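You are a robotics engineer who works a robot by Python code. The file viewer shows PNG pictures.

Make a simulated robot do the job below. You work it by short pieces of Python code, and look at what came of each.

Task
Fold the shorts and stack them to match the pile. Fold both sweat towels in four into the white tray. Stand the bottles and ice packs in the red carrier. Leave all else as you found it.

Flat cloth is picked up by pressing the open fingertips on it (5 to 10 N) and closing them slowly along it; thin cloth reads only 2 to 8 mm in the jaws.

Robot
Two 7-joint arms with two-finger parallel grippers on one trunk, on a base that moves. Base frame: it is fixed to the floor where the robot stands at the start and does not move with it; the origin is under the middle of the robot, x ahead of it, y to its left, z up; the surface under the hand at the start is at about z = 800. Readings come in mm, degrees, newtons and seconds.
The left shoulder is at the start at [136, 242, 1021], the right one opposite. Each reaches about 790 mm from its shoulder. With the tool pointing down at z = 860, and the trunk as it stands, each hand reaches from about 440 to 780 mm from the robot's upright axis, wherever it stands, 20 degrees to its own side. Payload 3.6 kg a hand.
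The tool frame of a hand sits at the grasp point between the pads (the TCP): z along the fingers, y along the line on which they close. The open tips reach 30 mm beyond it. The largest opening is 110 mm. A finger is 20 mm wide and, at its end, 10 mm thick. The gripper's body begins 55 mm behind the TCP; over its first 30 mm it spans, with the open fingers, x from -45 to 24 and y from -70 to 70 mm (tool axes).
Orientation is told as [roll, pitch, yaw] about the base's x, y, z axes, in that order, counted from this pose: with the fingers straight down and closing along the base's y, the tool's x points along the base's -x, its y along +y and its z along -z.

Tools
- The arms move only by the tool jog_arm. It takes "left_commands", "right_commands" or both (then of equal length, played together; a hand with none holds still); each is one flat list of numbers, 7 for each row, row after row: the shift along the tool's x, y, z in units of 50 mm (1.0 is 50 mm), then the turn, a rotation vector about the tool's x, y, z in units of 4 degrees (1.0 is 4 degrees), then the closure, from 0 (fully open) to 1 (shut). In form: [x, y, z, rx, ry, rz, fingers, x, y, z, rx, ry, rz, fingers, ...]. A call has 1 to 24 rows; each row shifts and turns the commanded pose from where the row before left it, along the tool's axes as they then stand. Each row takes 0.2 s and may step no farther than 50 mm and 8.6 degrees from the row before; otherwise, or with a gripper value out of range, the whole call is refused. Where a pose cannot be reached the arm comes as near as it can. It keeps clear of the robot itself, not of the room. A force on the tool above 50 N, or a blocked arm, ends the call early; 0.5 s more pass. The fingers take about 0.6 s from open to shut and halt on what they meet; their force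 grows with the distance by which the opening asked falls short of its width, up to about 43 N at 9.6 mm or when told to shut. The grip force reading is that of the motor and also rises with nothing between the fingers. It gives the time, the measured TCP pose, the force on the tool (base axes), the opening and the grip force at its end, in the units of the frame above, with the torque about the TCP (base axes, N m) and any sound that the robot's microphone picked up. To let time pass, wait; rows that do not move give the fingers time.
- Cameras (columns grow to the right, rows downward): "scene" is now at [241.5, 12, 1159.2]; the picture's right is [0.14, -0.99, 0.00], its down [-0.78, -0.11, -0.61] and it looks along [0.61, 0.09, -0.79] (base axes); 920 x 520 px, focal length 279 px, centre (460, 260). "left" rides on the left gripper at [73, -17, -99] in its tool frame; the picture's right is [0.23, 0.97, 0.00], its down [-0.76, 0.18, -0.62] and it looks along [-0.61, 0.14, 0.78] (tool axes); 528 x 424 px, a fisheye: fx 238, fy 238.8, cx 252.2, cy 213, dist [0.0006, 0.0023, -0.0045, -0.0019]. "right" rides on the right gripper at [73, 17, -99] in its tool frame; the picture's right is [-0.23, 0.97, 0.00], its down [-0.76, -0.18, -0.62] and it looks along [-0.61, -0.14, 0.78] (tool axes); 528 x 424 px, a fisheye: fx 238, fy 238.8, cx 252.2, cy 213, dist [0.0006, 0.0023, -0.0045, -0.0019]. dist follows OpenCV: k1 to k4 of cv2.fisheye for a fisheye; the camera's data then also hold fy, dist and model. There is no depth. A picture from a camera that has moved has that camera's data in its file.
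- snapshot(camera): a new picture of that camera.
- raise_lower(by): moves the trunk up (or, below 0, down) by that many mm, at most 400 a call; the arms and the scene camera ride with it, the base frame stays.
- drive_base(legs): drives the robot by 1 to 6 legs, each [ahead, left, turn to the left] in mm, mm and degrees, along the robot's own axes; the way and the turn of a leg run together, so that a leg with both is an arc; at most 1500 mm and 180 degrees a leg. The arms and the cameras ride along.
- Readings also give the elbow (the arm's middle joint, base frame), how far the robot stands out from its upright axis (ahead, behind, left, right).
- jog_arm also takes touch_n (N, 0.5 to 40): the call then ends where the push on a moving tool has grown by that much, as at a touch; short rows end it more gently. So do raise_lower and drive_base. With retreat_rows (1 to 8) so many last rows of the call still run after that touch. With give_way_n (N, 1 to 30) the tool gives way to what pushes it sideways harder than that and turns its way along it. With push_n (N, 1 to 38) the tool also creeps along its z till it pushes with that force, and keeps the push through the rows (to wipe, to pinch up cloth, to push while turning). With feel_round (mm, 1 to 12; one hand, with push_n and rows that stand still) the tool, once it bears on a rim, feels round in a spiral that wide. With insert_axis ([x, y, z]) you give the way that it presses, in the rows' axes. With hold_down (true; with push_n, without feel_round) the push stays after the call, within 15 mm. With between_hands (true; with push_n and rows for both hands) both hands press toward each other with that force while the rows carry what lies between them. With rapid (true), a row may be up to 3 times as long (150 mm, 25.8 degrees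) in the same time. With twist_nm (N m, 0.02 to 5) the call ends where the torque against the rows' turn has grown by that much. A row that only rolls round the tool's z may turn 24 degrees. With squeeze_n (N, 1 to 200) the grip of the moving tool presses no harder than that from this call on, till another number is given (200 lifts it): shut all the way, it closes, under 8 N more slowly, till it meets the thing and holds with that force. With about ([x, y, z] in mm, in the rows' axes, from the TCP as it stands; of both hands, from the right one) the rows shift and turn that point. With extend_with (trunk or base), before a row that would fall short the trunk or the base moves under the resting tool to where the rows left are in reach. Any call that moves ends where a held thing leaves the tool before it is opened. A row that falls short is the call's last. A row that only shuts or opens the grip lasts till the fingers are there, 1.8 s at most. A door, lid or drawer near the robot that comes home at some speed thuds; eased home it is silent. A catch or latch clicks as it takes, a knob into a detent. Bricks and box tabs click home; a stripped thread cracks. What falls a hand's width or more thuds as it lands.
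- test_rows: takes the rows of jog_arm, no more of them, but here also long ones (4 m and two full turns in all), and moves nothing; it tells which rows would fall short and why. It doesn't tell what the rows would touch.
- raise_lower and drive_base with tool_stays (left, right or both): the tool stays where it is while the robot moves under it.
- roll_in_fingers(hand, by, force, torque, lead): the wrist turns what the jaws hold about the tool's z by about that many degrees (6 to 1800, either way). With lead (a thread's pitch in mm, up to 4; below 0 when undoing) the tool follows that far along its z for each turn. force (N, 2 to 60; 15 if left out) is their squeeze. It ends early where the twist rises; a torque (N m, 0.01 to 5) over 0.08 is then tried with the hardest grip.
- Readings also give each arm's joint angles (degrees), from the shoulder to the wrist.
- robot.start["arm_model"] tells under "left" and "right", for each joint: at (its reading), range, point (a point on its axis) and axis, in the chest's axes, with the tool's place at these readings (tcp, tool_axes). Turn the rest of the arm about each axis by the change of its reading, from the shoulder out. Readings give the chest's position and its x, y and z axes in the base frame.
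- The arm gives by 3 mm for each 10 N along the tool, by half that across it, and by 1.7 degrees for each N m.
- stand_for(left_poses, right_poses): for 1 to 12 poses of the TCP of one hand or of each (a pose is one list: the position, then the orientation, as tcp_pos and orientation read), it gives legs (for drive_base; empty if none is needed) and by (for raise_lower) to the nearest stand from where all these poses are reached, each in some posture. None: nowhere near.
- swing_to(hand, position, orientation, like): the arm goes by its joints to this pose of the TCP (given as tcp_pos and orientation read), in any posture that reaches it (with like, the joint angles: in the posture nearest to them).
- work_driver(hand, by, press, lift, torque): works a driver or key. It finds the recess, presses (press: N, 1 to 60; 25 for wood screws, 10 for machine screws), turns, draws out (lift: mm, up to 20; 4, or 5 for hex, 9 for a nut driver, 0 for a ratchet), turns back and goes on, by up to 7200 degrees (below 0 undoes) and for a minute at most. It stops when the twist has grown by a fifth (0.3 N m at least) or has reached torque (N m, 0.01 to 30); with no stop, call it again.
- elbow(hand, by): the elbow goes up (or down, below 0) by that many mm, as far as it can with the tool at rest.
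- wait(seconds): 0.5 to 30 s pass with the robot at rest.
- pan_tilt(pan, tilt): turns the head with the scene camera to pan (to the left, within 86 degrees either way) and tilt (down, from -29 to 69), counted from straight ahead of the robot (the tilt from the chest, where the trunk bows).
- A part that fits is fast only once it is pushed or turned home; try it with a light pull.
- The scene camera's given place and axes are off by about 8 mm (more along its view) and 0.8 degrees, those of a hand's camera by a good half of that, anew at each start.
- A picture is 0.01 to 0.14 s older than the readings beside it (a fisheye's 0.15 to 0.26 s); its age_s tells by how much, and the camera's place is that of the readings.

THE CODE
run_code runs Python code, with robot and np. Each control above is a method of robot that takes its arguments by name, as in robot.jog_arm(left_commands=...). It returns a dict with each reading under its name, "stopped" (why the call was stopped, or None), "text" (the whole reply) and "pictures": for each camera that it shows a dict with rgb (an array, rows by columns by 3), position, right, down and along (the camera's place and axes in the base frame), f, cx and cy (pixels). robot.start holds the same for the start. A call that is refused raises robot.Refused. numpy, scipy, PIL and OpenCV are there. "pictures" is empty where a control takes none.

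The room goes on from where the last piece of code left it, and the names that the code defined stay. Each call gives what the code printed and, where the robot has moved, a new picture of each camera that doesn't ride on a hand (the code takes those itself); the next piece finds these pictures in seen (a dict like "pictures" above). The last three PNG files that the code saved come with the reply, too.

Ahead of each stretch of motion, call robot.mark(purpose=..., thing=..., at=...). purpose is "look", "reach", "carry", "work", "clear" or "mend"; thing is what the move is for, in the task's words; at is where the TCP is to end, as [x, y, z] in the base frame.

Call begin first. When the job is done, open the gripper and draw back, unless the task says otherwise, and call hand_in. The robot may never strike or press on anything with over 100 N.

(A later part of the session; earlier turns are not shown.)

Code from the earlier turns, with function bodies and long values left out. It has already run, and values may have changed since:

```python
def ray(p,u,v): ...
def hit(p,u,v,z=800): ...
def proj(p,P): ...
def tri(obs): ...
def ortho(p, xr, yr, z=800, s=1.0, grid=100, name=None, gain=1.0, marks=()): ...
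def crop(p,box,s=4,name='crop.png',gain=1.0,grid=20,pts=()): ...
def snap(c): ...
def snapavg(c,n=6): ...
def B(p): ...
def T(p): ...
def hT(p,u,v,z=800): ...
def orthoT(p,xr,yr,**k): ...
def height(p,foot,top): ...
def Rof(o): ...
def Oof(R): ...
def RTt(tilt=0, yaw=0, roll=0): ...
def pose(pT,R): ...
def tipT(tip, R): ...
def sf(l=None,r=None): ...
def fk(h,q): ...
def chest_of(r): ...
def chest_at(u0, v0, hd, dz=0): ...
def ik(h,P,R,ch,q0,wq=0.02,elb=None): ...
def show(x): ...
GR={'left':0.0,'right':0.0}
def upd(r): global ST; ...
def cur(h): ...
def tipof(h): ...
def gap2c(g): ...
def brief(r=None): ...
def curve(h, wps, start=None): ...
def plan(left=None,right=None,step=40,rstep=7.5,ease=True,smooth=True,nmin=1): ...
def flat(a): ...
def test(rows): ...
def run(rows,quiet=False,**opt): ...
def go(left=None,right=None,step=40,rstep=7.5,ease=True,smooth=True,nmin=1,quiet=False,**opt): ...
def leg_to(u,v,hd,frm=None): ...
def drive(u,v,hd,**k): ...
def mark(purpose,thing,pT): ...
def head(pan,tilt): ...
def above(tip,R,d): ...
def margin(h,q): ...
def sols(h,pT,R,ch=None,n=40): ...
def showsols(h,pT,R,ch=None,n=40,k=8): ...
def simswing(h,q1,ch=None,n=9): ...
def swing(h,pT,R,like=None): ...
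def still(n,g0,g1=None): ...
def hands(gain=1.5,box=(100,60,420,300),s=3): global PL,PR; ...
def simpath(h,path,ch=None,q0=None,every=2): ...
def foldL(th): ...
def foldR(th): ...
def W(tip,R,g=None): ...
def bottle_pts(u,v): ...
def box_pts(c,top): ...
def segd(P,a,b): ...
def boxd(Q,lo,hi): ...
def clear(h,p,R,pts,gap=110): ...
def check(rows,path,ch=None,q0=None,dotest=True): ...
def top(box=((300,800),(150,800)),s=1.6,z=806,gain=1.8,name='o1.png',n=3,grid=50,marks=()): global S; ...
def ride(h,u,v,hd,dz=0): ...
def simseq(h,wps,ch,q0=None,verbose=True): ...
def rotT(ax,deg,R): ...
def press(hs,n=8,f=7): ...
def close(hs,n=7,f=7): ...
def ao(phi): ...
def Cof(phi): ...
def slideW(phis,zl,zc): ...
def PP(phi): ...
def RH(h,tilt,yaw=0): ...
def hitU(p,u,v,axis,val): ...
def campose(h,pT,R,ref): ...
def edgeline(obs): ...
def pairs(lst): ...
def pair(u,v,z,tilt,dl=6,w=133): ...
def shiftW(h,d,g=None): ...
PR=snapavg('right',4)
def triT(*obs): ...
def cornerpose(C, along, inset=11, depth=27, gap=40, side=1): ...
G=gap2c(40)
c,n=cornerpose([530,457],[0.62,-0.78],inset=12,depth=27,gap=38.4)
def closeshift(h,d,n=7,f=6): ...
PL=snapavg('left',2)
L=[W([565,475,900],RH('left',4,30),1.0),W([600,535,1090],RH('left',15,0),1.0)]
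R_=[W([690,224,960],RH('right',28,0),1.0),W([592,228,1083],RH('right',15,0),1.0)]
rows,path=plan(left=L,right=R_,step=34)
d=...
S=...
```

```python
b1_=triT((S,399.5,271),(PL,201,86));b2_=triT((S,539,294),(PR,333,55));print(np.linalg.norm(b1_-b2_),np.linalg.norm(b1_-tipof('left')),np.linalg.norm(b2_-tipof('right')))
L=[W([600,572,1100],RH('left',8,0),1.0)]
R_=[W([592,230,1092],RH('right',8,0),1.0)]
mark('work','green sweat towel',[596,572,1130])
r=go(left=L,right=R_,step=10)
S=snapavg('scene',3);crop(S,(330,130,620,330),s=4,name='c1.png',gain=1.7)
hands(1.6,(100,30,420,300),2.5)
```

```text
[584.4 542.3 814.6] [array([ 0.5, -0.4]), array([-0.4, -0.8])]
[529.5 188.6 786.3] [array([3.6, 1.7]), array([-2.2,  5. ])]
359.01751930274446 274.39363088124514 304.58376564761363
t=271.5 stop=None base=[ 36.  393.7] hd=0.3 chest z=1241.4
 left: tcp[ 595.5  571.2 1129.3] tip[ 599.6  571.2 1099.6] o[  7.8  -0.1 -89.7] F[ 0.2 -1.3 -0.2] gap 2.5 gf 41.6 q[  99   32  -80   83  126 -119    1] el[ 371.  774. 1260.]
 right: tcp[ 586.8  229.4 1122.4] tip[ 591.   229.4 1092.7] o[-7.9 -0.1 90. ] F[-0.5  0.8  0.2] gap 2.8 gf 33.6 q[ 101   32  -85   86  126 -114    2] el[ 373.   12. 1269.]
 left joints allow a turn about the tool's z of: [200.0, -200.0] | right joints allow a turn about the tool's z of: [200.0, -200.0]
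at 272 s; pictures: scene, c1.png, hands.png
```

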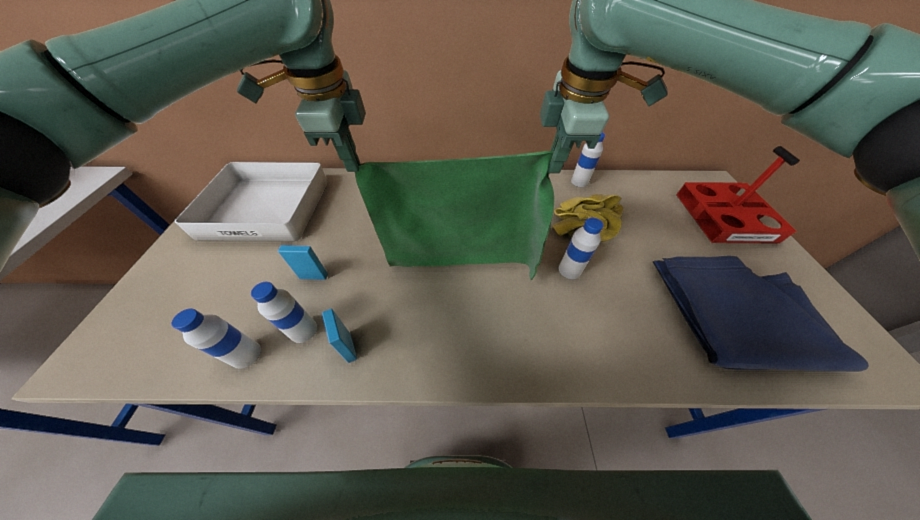

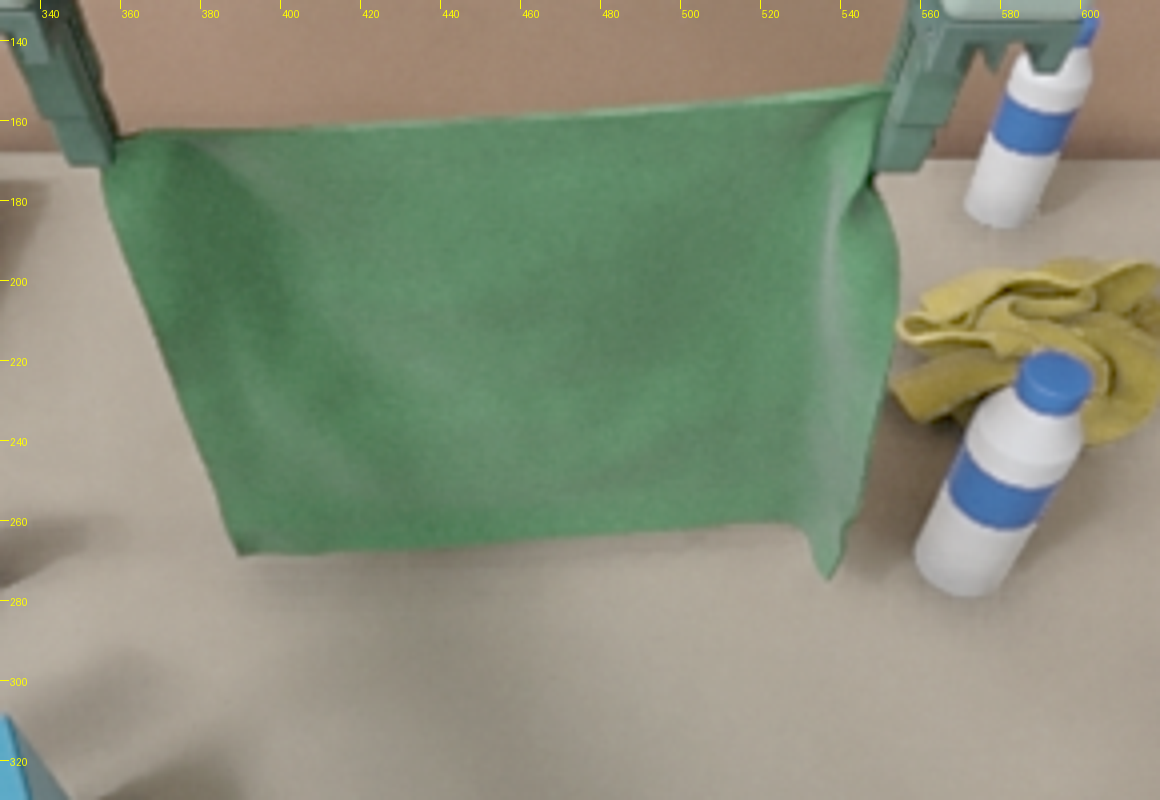

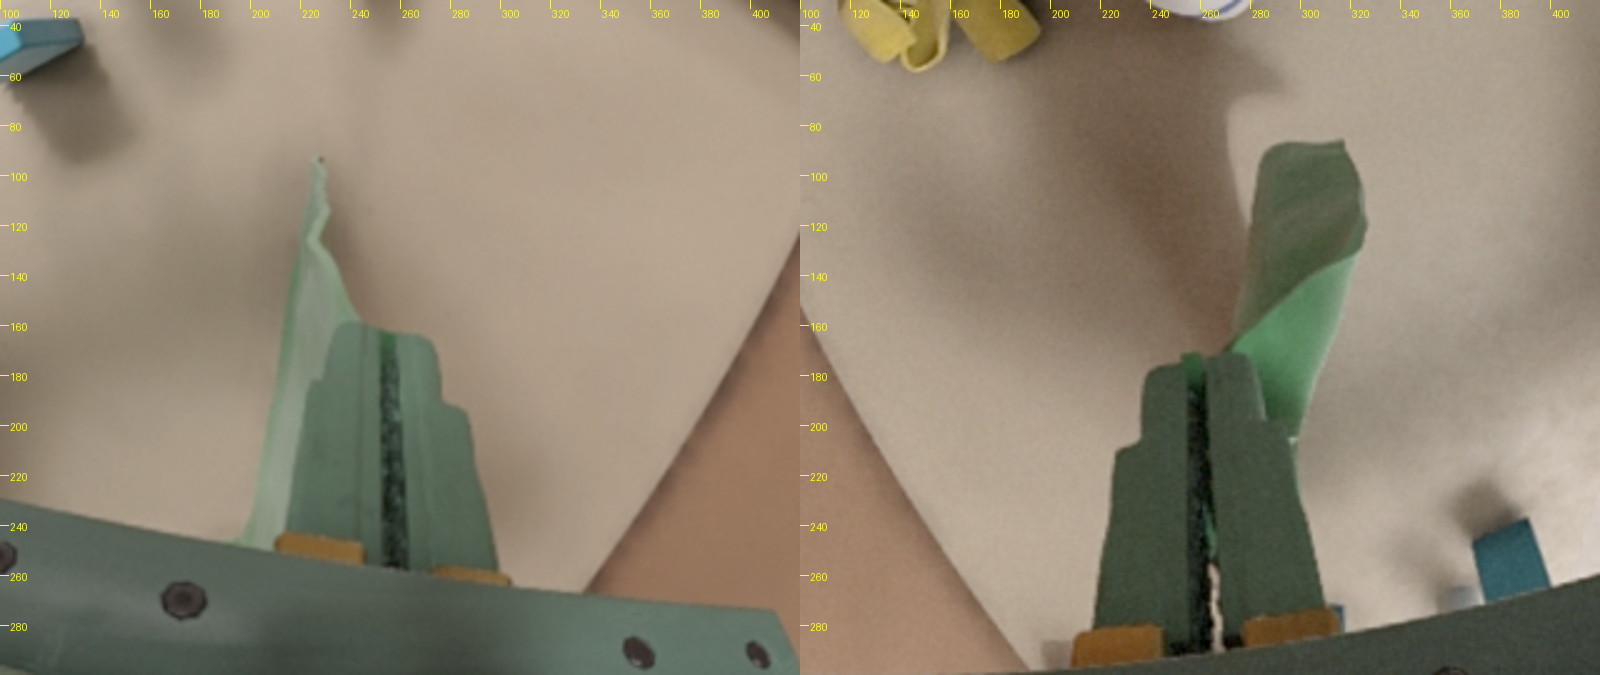

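```python
def RR(h,tilt,roll,yaw=0):
    # roll about u (applied before tilt); roll<0: fingers point toward -v
    return rotT('z',yaw,rotT('y',-tilt,rotT('x',roll,RH(h,0,0))))
print(T(RR('right',8,-35)[:,2]))
rows,path=plan(right=[W([592,221,1086],RR('right',8,-35),1.0)],step=10,rstep=7)
if check(rows,path):
    mark('work','green sweat towel',[588,238,1110])
    r=run(rows)
    S=snapavg('scene',3);crop(S,(330,130,620,330),s=4,name='c1.png',gain=1.7)
    hands(1.6,(100,30,420,300),2.5)
```

```text
[ 0.1 -0.6 -0.8]
  right n 7 clear (151, 'b1/fing', 3) ik err 0.0 margin 30 q [ 111.   11. -109.   74.  134. -134.   20.] elb [ 397.  117. 1309.]
  every row is in reach
t=276.7 stop=None base=[ 36.  393.7] hd=0.3 chest z=1241.4
 left: tcp[ 595.5  571.4 1129.1] tip[ 599.6  571.5 1099.4] o[  7.8   0.  -89.7] F[ 0.3 -0.8 -0.5] gap 2.5 gf 41.7 q[  99   32  -80   83  126 -119    1] el[ 371.  774. 1260.]
 right: tcp[ 588.9  238.1 1109.3] tip[ 592.5  220.9 1085. ] o[-10.   34.6  84.6] F[ 0.1 -0.1  0.1] gap 2.8 gf 34.2 q[ 110   11 -109   75  134 -134   20] el[ 397.  115. 1309.]
 right joints allow a turn about the tool's z of: [170.0, -210.0]
at 277 s; pictures: scene, c1.png, hands.png
```

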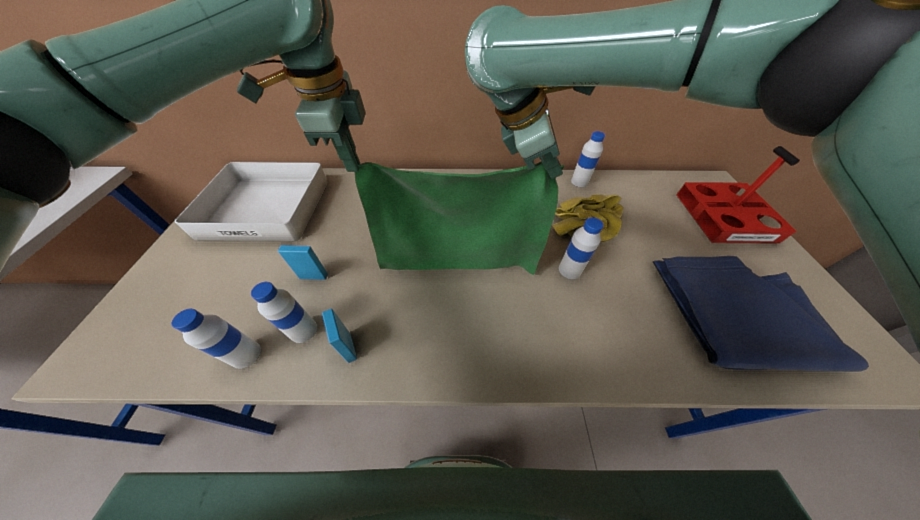

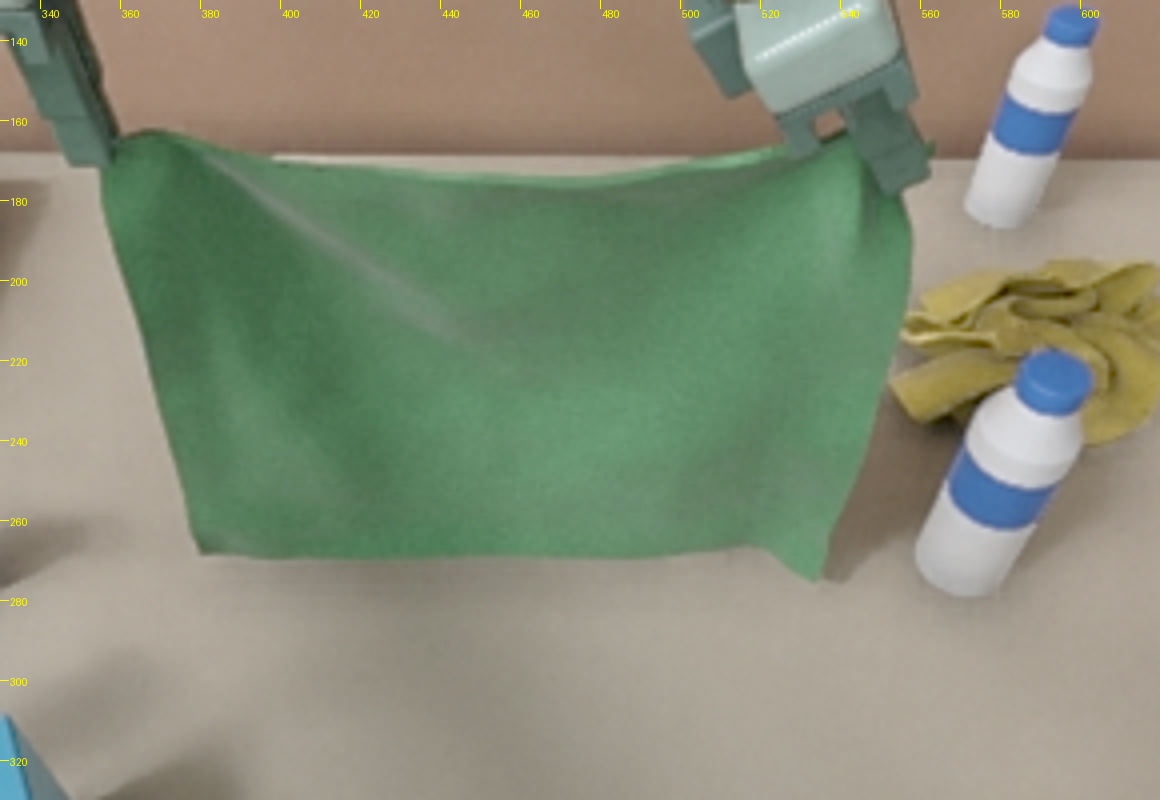

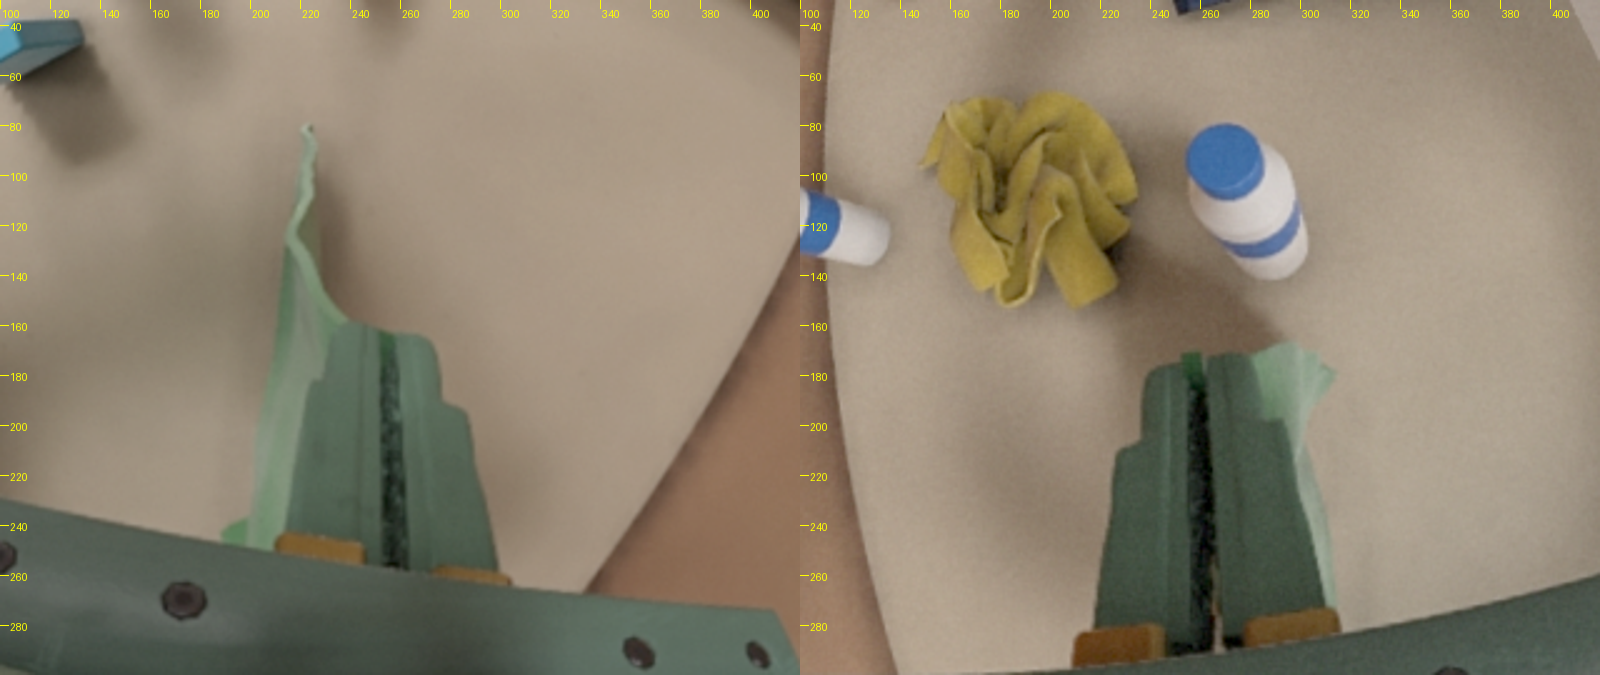

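```python
def tw(u,z,tilt,vl=572,vr=218,gl=1.0,gr=1.0,du=-8,dz=-14):
    return W([u,vl,z],RH('left',tilt,0),gl),W([u+du,vr,z+dz],RR('right',tilt,-35),gr)
def tws(lst):
    P=[tw(*x) for x in lst];return dict(left=[p[0] for p in P],right=[p[1] for p in P])
rows,path=plan(**tws([(625,1068,12),(690,1005,22),(755,945,34),(785,912,42)]),step=25)
if check(rows,path):
    mark('work','green sweat towel',[765,572,934])
    r=run(rows)
    top(((480,880),(150,650)),s=2.2,z=805,gain=1.6)
    hands(1.6,(60,30,460,300),2.2)
```

```text
left n 12 clear (119, 'b4/fore', 11) ik err 0.0 margin 39 q [ 76.  16. -81.  47.  59. -53. -31.] elb [ 382.  692. 1138.]
  right n 12 clear (83, 'b1/cam', 11) ik err 15.4 margin 9 q [  78.  -13. -120.   11.   72.  -67.   -7.] elb [ 373.  242. 1134.]
  right hand would fall short: row 10, 11, 12 (row 10: the arm is stretched; short by 13.0 mm and 2.0 degrees; the last pose is in reach with the trunk moved by -150.0 mm; with extend_with the robot looks for a place from which the rows are in reach)
at 278 s; pictures: scene
```

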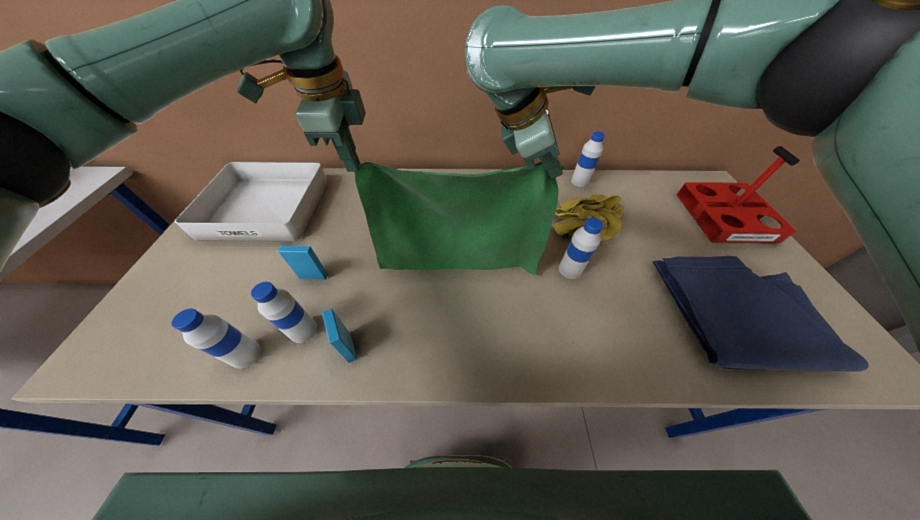

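```python
rows,path=plan(**tws([(622,1068,12),(668,990,24)]),step=25)
if check(rows,path):
    mark('work','green sweat towel',[765,572,934])
    r=run(rows,quiet=True)
    drive(116,393.7,0.3)
    rows,path=plan(**tws([(790,910,38)]),step=25)
    if check(rows,path):
        r=run(rows)
    top(((480,880),(150,650)),s=2.2,z=805,gain=1.6)
    hands(1.6,(60,30,460,300),2.2)
```

```text
left n 7 clear (167, 'b3/upper', 6) ik err 0.0 margin 42 q [ 83.  31. -78.  81.  87. -93. -12.] elb [ 367.  769. 1180.]
  right n 7 clear (92, 'b1/fing', 5) ik err 0.0 margin 31 q [  94.    8. -108.   64.   97. -113.   15.] elb [ 406.  133. 1223.]
  every row is in reach
t=281.7 stop=None base=[115.6 391.7] hd=0.0 chest z=1241.4
 left: tcp[ 733.7  571.8 1017.2] tip[746.  571.7 989.8] o[ 24.2  -0.1 -90.2] F[ 0.2 -0.9 -0.2] gap 2.5 gf 41.7 q[ 82  31 -77  82  87 -93 -12] el[ 445.  770. 1177.]
 right: tcp[727.2 236.  998.6] tip[737.  218.8 976.1] o[-28.1  31.6  74.2] F[-0.2 -0.  -0.1] gap 2.8 gf 34.0 q[  94    8 -107   64   97 -115   15] el[ 484.  133. 1220.]
  left n 5 clear (109, 'b4/fore', 4) ik err 0.0 margin 51 q [ 72.  28. -79.  74.  58. -69. -15.] elb [ 435.  755. 1127.]
  right n 5 clear (91, 'b1/cam', 4) ik err 0.0 margin 24 q [  83.    1. -114.   47.   74.  -93.   15.] elb [ 474.  172. 1161.]
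  every row is in reach
t=283.2 stop=None base=[115.6 391.7] hd=0.0 chest z=1241.4
 left: tcp[771.8 571.5 933.4] tip[790.2 571.4 909.7] o[ 37.9  -0.1 -90.2] F[-0.1 -1.2  0.1] gap 2.5 gf 41.9 q[ 71  28 -78  75  58 -69 -16] el[ 434.  755. 1125.]
 right: tcp[766.6 235.  915.1] tip[781.7 217.9 895.6] o[-43.4  26.8  66.9] F[-0.1  0.5  0.3] gap 2.8 gf 33.9 q[  83    2 -112   48   73  -94   16] el[ 473.  169. 1159.]
 left joints allow a turn about the tool's z of: [170.0, -250.0] | right joints allow a turn about the tool's z of: [160.0, -190.0]
at 284 s; pictures: scene, o1.png, hands.png
```

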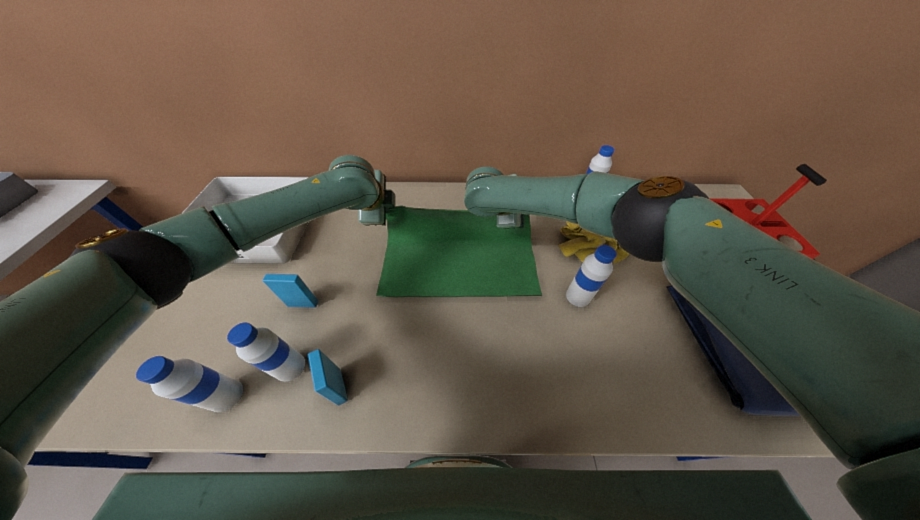

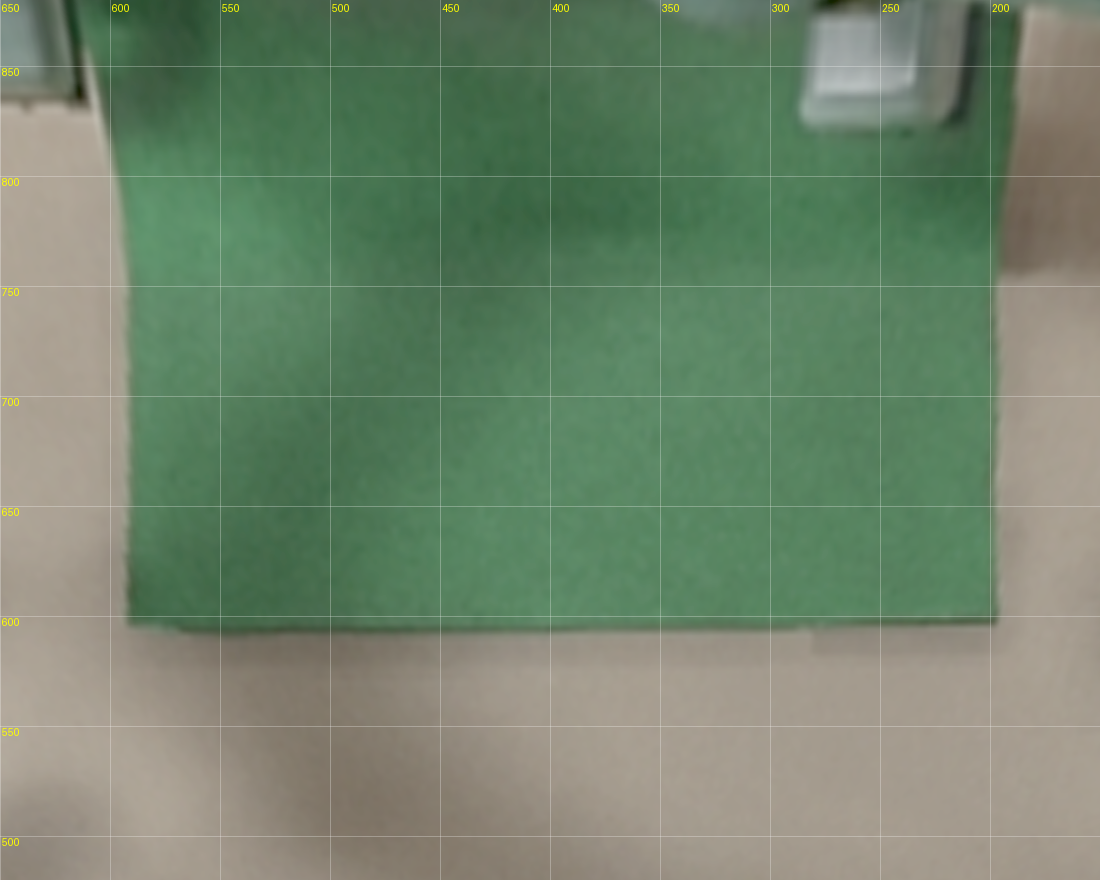

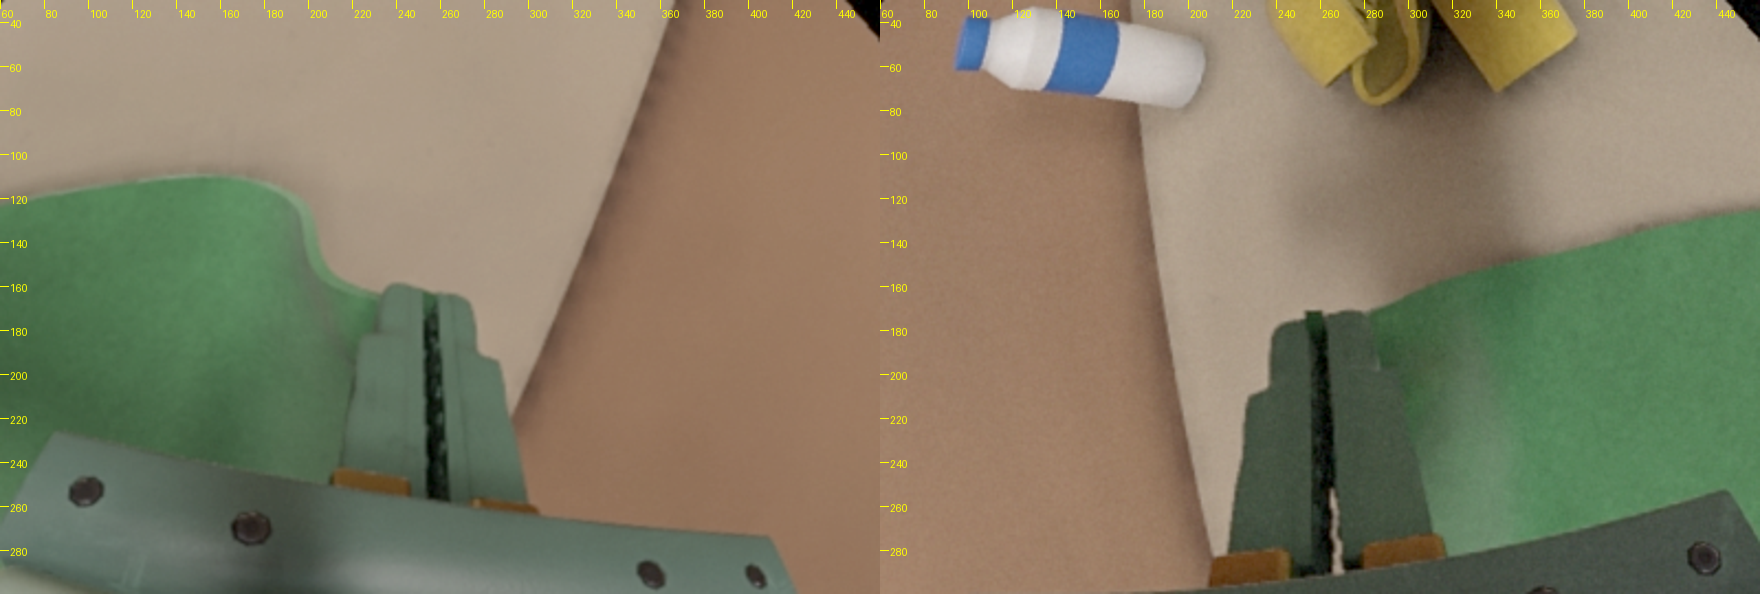

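```python
rows,path=plan(**tws([(745,922,38,573,215),(680,898,38,574,214),(625,848,40,574,214)]),step=22)
if check(rows,path):
    mark('work','green sweat towel',[606,574,871])
    r=run(rows)
    top(((480,880),(150,650)),s=2.2,z=805,gain=1.6)
    hands(1.6,(100,60,420,300),2.6)
```

```text
left n 10 clear (37, 'b4/fore', 9) ik err 0.0 margin 33 q [ 55.  43. -83. 111.  38. -81.  13.] elb [ 358.  827. 1081.]
  right n 10 clear (68, 'b1/fing', 9) ik err 0.0 margin 25 q [  80.   13. -122.   90.   78. -119.   60.] elb [ 466.  107. 1140.]
  every row is in reach
t=286.2 stop=None base=[115.6 391.7] hd=0.0 chest z=1242.3
 left: tcp[605.6 573.8 871.1] tip[624.9 573.9 848.2] o[ 40.1  -0.1 -89.7] F[ 0.3 -1.7  0.2] gap 2.5 gf 41.8 q[ 55  43 -84 111  38 -82  14] el[ 359.  826. 1082.]
 right: tcp[601.8 231.4 852.9] tip[617.6 214.1 834.1] o[-45.7  26.1  65.7] F[0.2 0.8 0.3] gap 2.8 gf 33.9 q[  80   12 -122   90   78 -118   60] el[ 466.  109. 1142.]
 left joints allow a turn about the tool's z of: [230.0, -230.0] | right joints allow a turn about the tool's z of: [190.0, -230.0]
at 286 s; pictures: scene, o1.png, hands.png
```

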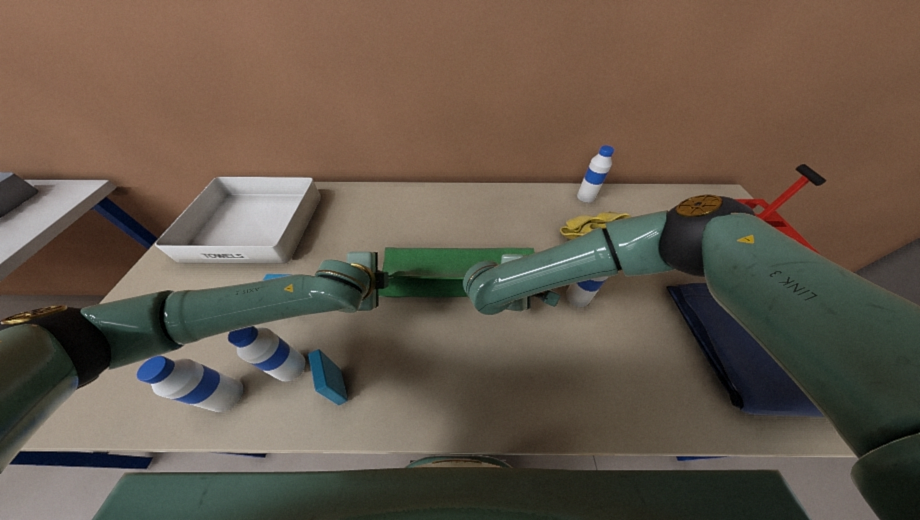

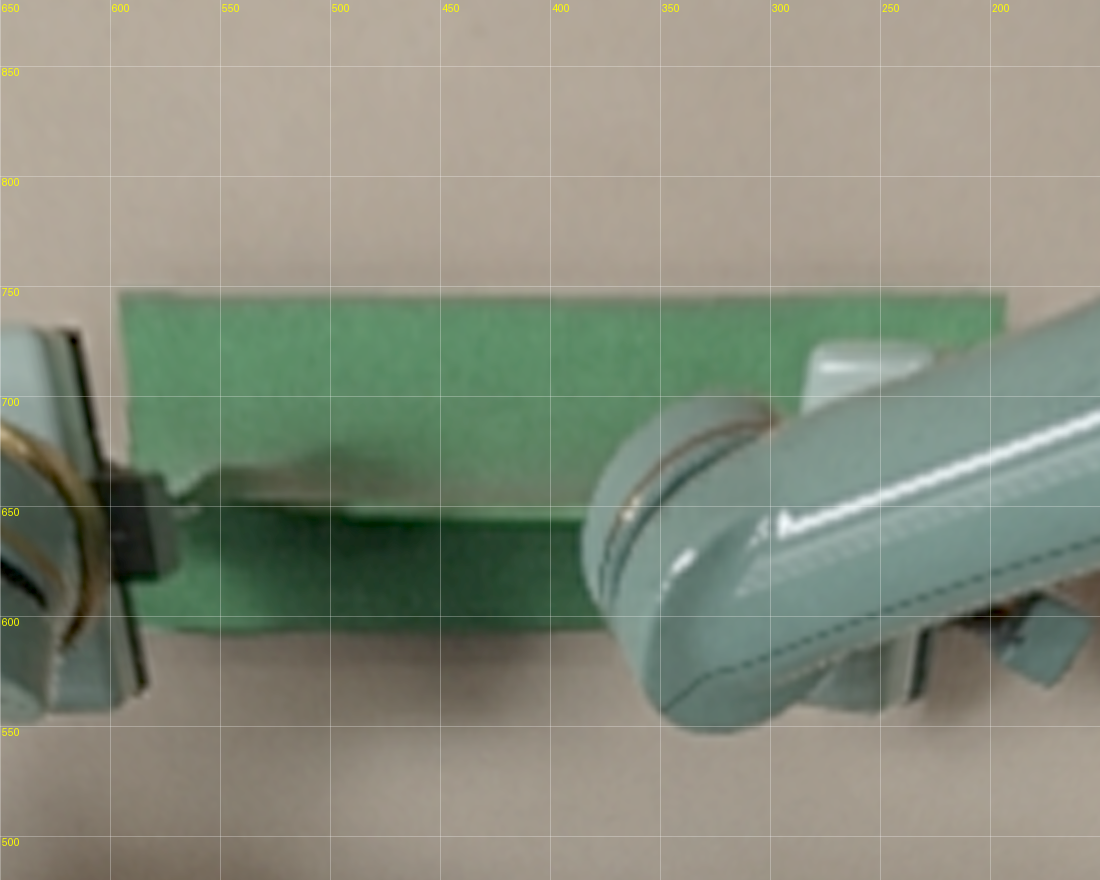

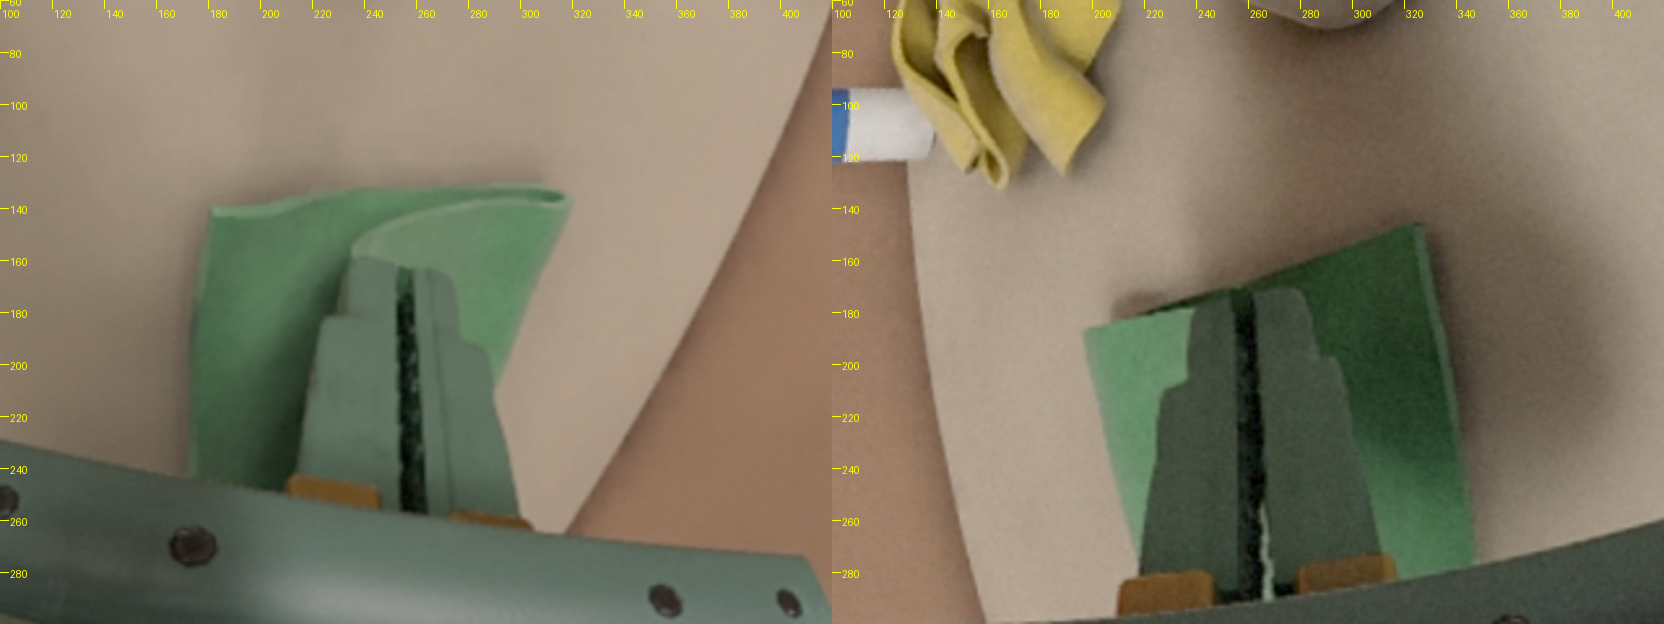

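```python
print('L',hT(PL,182,141,807),hT(PL,319,138,812),'R',hT(PR,326,146,799),hT(PR,198,187,804))
rows,path=plan(left=[W([600,574,822],RH('left',27,0),1.0)],right=[W([598,214,818],RR('right',32,-35),1.0)],step=12)
check(rows,path)
```

```text
L [594.7 584.6 807. ] [748.5 579.9 812. ] R [582.3 202.3 799. ] [738.7 201.5 804. ]
  left n 4 clear (39, 'b4/fore', 0) ik err 0.0 margin 34 q [ 57.  42. -84. 107.  54. -83.   8.] elb [ 367.  822. 1087.]
  right n 4 clear (68, 'b1/fing', 0) ik err 0.0 margin 25 q [  79.   13. -121.   89.   82. -116.   54.] elb [ 464.  106. 1137.]
  every row is in reach
at 286 s; pictures: scene
```

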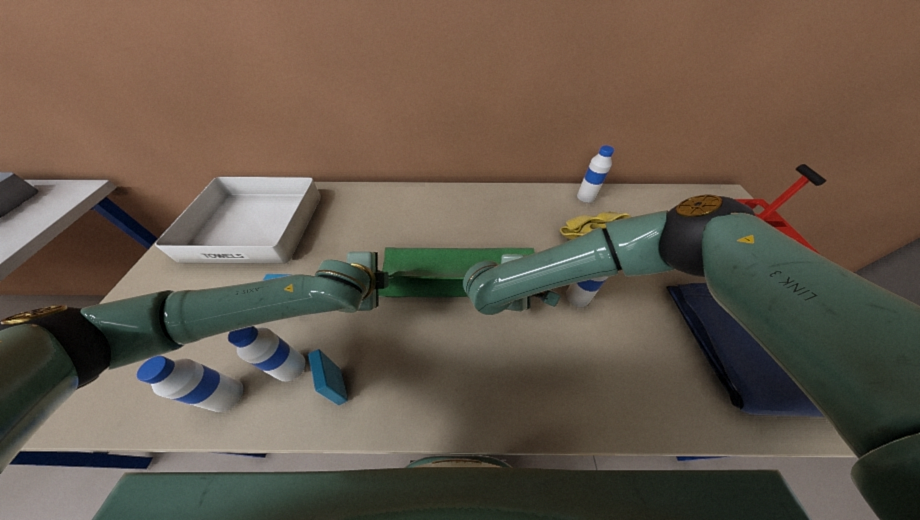

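```python
mark('work','green sweat towel',[592,574,849])
r=go(left=[W([606,574,823],RH('left',28,0),1.0)],right=[W([591,214,818],RR('right',33,-35),1.0)],step=12)
mark('clear','green sweat towel',[560,590,930])
r=go(left=[W([605,574,826],RH('left',28,0),gap2c(22))],right=[W([590,214,821],RR('right',33,-35),gap2c(22))],nmin=3)
L=[W([582,588,836],RH('left',24,0),gap2c(24)),W([570,590,900],RH('left',12,0),gap2c(30))]
R_=[W([566,200,834],RR('right',30,-33),gap2c(24)),W([540,215,905],RR('right',15,-22),gap2c(30))]
rows,path=plan(left=L,right=R_,step=22)
if check(rows,path):
    r=run(rows)
    top(((480,880),(150,650)),s=2.2,z=808,gain=1.6)
    hands(1.6,(100,60,420,300),2.6)
```

```text
t=287.6 stop=None base=[115.6 391.7] hd=0.0 chest z=1242.3
 left: tcp[591.4 574.3 849.9] tip[605.5 574.3 823.4] o[ 27.9   0.1 -90.3] F[ 0.1 -1.4  0.2] gap 2.5 gf 41.9 q[ 57  42 -84 107  53 -83   7] el[ 367.  821. 1087.]
 right: tcp[577.5 230.9 839.4] tip[591.  213.6 818.9] o[-38.8  28.8  69. ] F[0.1 1.2 0.2] gap 2.8 gf 33.6 q[  79   13 -122   92   82 -118   57] el[ 463.  105. 1136.]
 left joints allow a turn about the tool's z of: [210.0, -220.0] | right joints allow a turn about the tool's z of: [190.0, -230.0]
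t=288.3 stop=None base=[115.6 391.7] hd=0.0 chest z=1242.3
 left: tcp[591.2 574.1 851.9] tip[605.2 574.1 825.4] o[ 27.9   0.1 -89.9] F[ 0.4 -0.8  0. ] gap 22.6 gf 0.1 q[ 58  42 -84 107  54 -83   8] el[ 367.  821. 1087.]
 right: tcp[577.5 231.4 840.9] tip[590.9 214.1 820.3] o[-38.5  28.9  69.2] F[-0.   0.2  0.2] gap 21.7 gf 0.0 q[  79   13 -122   92   82 -118   57] el[ 464.  105. 1138.]
 left joints allow a turn about the tool's z of: [210.0, -220.0] | right joints allow a turn about the tool's z of: [190.0, -230.0]
  left n 7 clear (44, 'iA/body', 1) ik err 0.0 margin 31 q [ 70.  47. -82. 113.  89. -99.   7.] elb [ 382.  841. 1141.]
  right n 7 clear (56, 'b1/fing', 1) ik err 0.0 margin 25 q [  91.   28. -112.  114.   99. -114.   42.] elb [ 458.   29. 1206.]
  every row is in reach
t=290.3 stop=None base=[115.6 391.7] hd=0.0 chest z=1242.3
 left: tcp[563.6 590.  929.7] tip[570.  590.  900.4] o[ 12.2   0.  -90.1] F[ 0.4 -0.6 -0.1] gap 29.4 gf 0.1 q[ 69  47 -81 114  88 -99   7] el[ 381.  841. 1139.]
 right: tcp[533.  226.1 932.5] tip[540.1 214.8 905.6] o[-15.9  21.2  83.7] F[-0.2 -0.   0.1] gap 30.7 gf 0.0 q[  91   28 -112  114  100 -114   42] el[ 459.   29. 1207.]
 left joints allow a turn about the tool's z of: [180.0, -160.0] | right joints allow a turn about the tool's z of: [130.0, -220.0]
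at 290 s; pictures: scene, o1.png, hands.png
```

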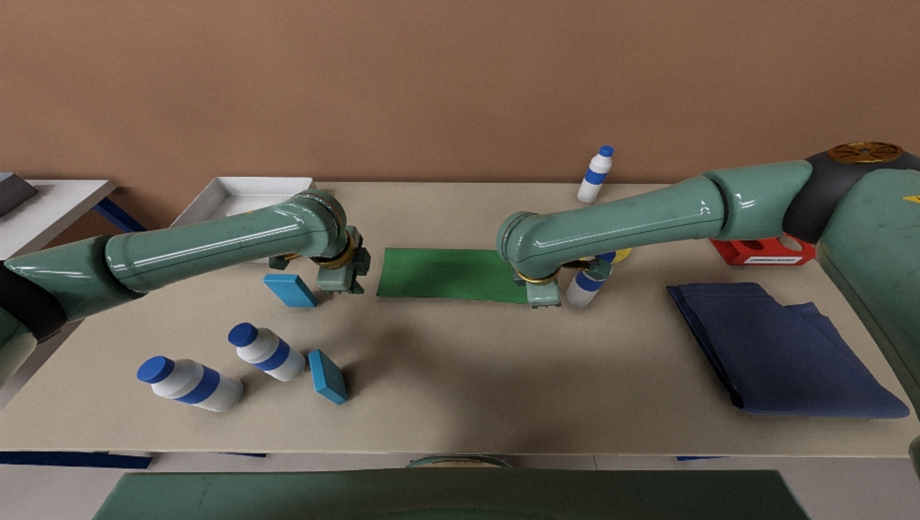

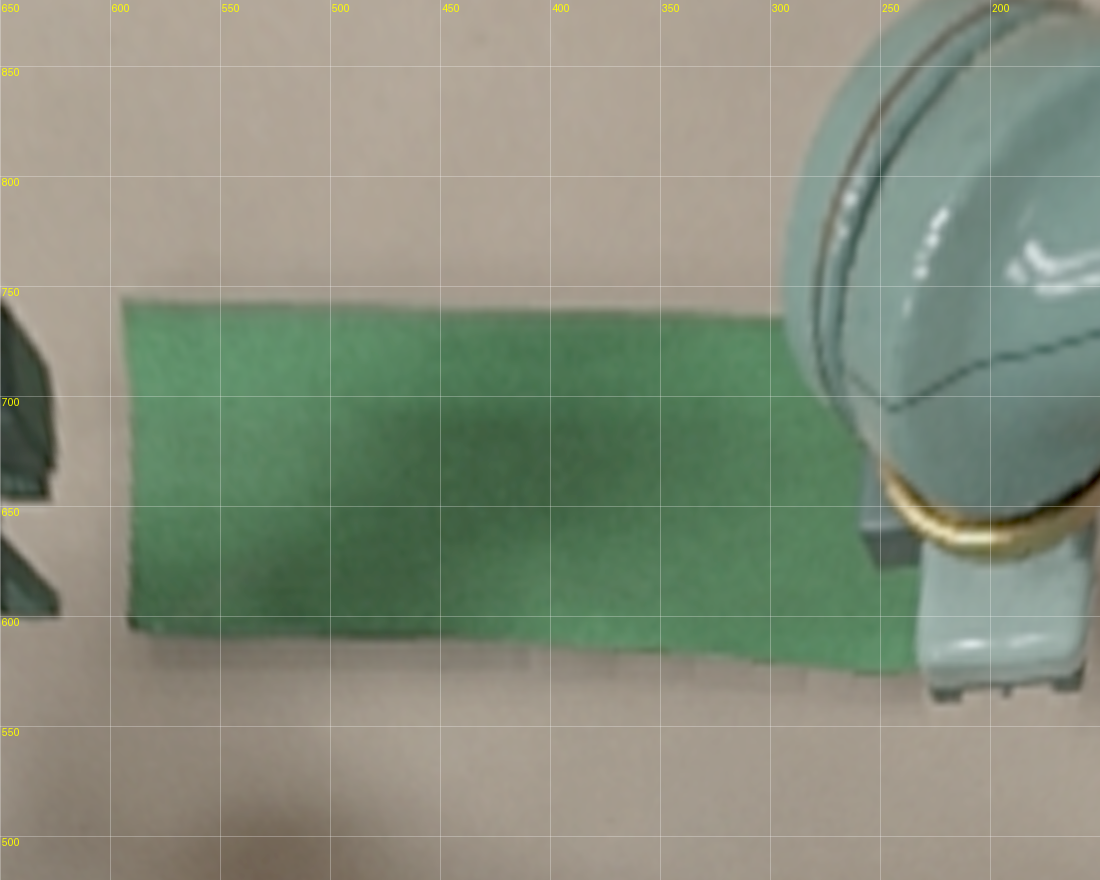

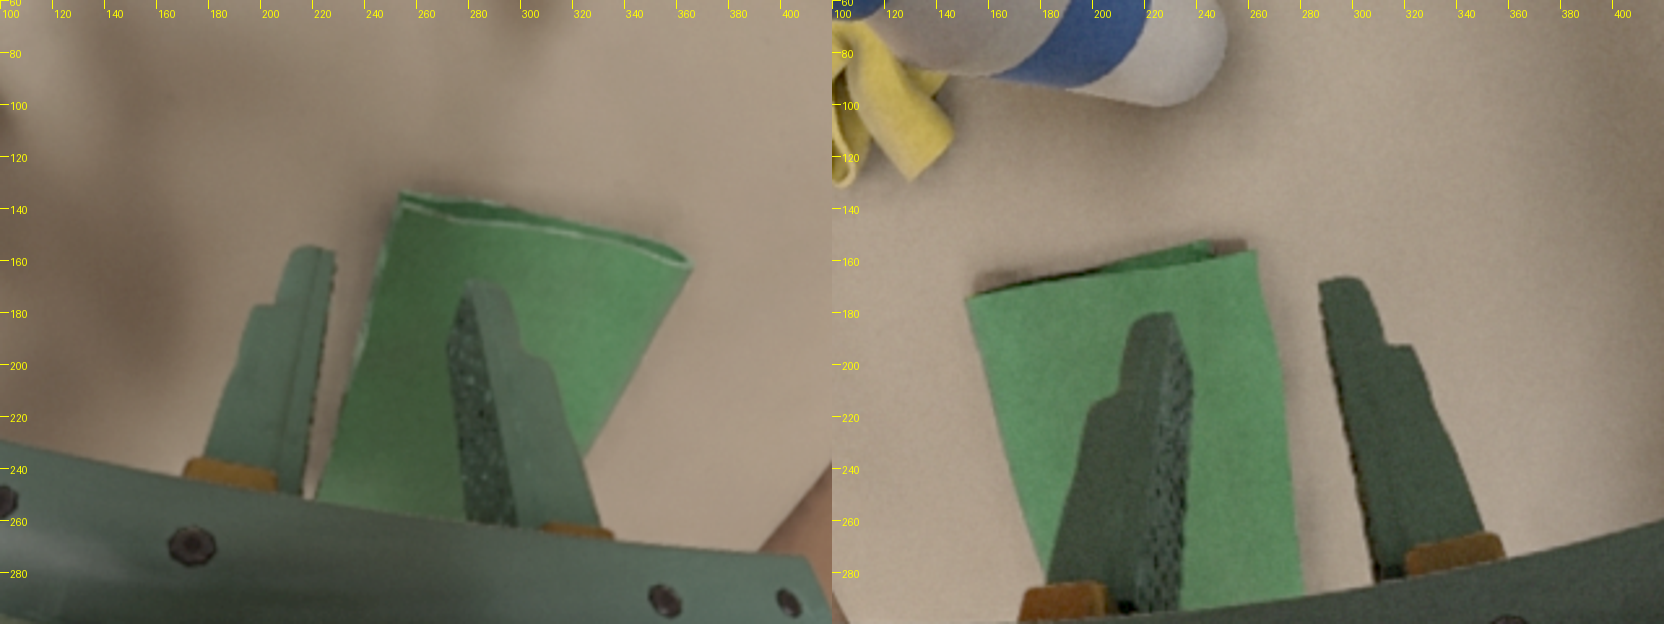

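```python
print(hT(PL,254,134,806),hT(PL,254,140,812),hT(PL,310,142,806),hT(PL,310,148,812),hT(PL,366,163,810))
Rp=rotT('x',-10,RTt(0,0));print(T(Rp[:,2]),T(Rp[:,0]))
L=[W([640,582,885],rotT('z',55,RH('left',4,0)),gap2c(40)),W([668,577,850],Rp,gap2c(42))]
R_=[W([520,230,960],RR('right',10,-10),gap2c(30)),W([500,230,1010],RR('right',8,0),gap2c(30))]
rows,path=plan(left=L,right=R_,step=36,rstep=8.2)
check(rows,path)
```

```text
[592.6 585.5 806. ] [592.3 581.4 812. ] [656.  587.2 806. ] [655.  582.6 812. ] [743.3 577.8 810. ]
[-0.  -0.2 -1. ] [-1. -0.  0.]
  left n 13 clear (81, 'b4/cam', 0) ik err 0.0 margin 32 q [ 70.  30. -77.  69. 104. -90.  62.] elb [ 427.  766. 1121.]
  right n 13 clear (75, 'b1/fing', 0) ik err 0.0 margin 14 q [  98.   46.  -95.  130.  113. -103.   27.] elb [ 411.  -53. 1248.]
  every row is in reach
at 290 s; pictures: scene
```

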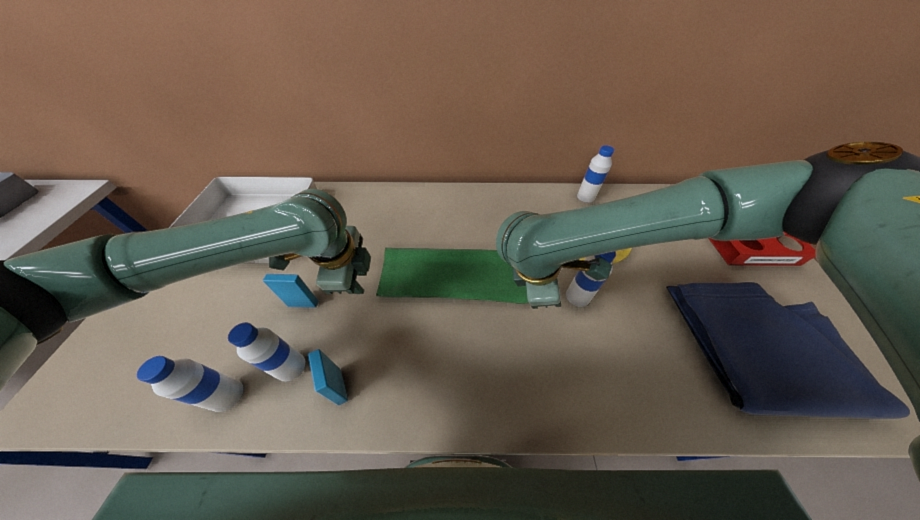

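```python
L=[W([635,582,885],rotT('z',55,RH('left',4,0)),gap2c(40)),W([666,576,845],Rp,gap2c(44)),W([666,574,811],Rp,gap2c(44))]
R_=[W([520,230,960],RR('right',10,-10),gap2c(30)),W([502,230,1005],RR('right',8,0),gap2c(30)),W([500,230,1015],RR('right',8,0),gap2c(30))]
rows,path=plan(left=L,right=R_,step=30,rstep=8.2)
if check(rows,path):
    mark('reach','green sweat towel',[666,579,840])
    r=run(rows)
    r=press(['left'],n=4,f=6)
    PL=snapavg('left',3);crop(PL,(130,70,390,260),s=4.4,name='c1.png',gain=1.6)
```

```text
left n 14 clear (78, 'b4/fore', 13) ik err 0.0 margin 32 q [ 66.  27. -77.  64. 100. -85.  58.] elb [ 424.  752. 1103.]
  right n 14 clear (75, 'b1/fing', 0) ik err 0.0 margin 14 q [  99.   46.  -95.  130.  114. -103.   27.] elb [ 410.  -53. 1251.]
  every row is in reach
t=293.5 stop=None base=[115.6 391.7] hd=0.0 chest z=1242.3
 left: tcp[666.3 579.6 839.8] tip[666.2 574.4 810.3] o[-10.    0.1   0.3] F[ 0.3 -0.4  0.2] gap 42.5 gf 0.0 q[ 66  27 -77  64 100 -85  58] el[ 423.  753. 1101.]
 right: tcp[ 495.6  229.8 1044.7] tip[ 499.7  229.8 1015. ] o[-7.9  0.1 90. ] F[-0.2 -0.1  0.5] gap 30.7 gf 0.0 q[ 100   46  -96  130  114 -103   27] el[ 411.  -52. 1254.]
 left joints allow a turn about the tool's z of: [230.0, -110.0] | right joints allow a turn about the tool's z of: [150.0, -230.0]
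t=294.5 stop=None base=[115.5 391.8] hd=0.0 chest z=1242.2
 left: tcp[665.9 579.5 838.4] tip[665.9 574.5 808.8] o[-9.6  0.   0.4] F[-2.6  0.5  6.7] gap 42.5 gf 0.4 q[ 66  27 -77  63 100 -85  58] el[ 424.  751. 1101.]
 right: tcp[ 494.8  229.9 1044.4] tip[ 498.9  229.9 1014.7] o[-7.9  0.1 90. ] F[ 0.  -0.1  0.6] gap 30.7 gf 0.0 q[ 100   46  -96  130  114 -103   27] el[ 411.  -52. 1253.]
 left joints allow a turn about the tool's z of: [230.0, -110.0]
at 295 s; pictures: scene, c1.png
```

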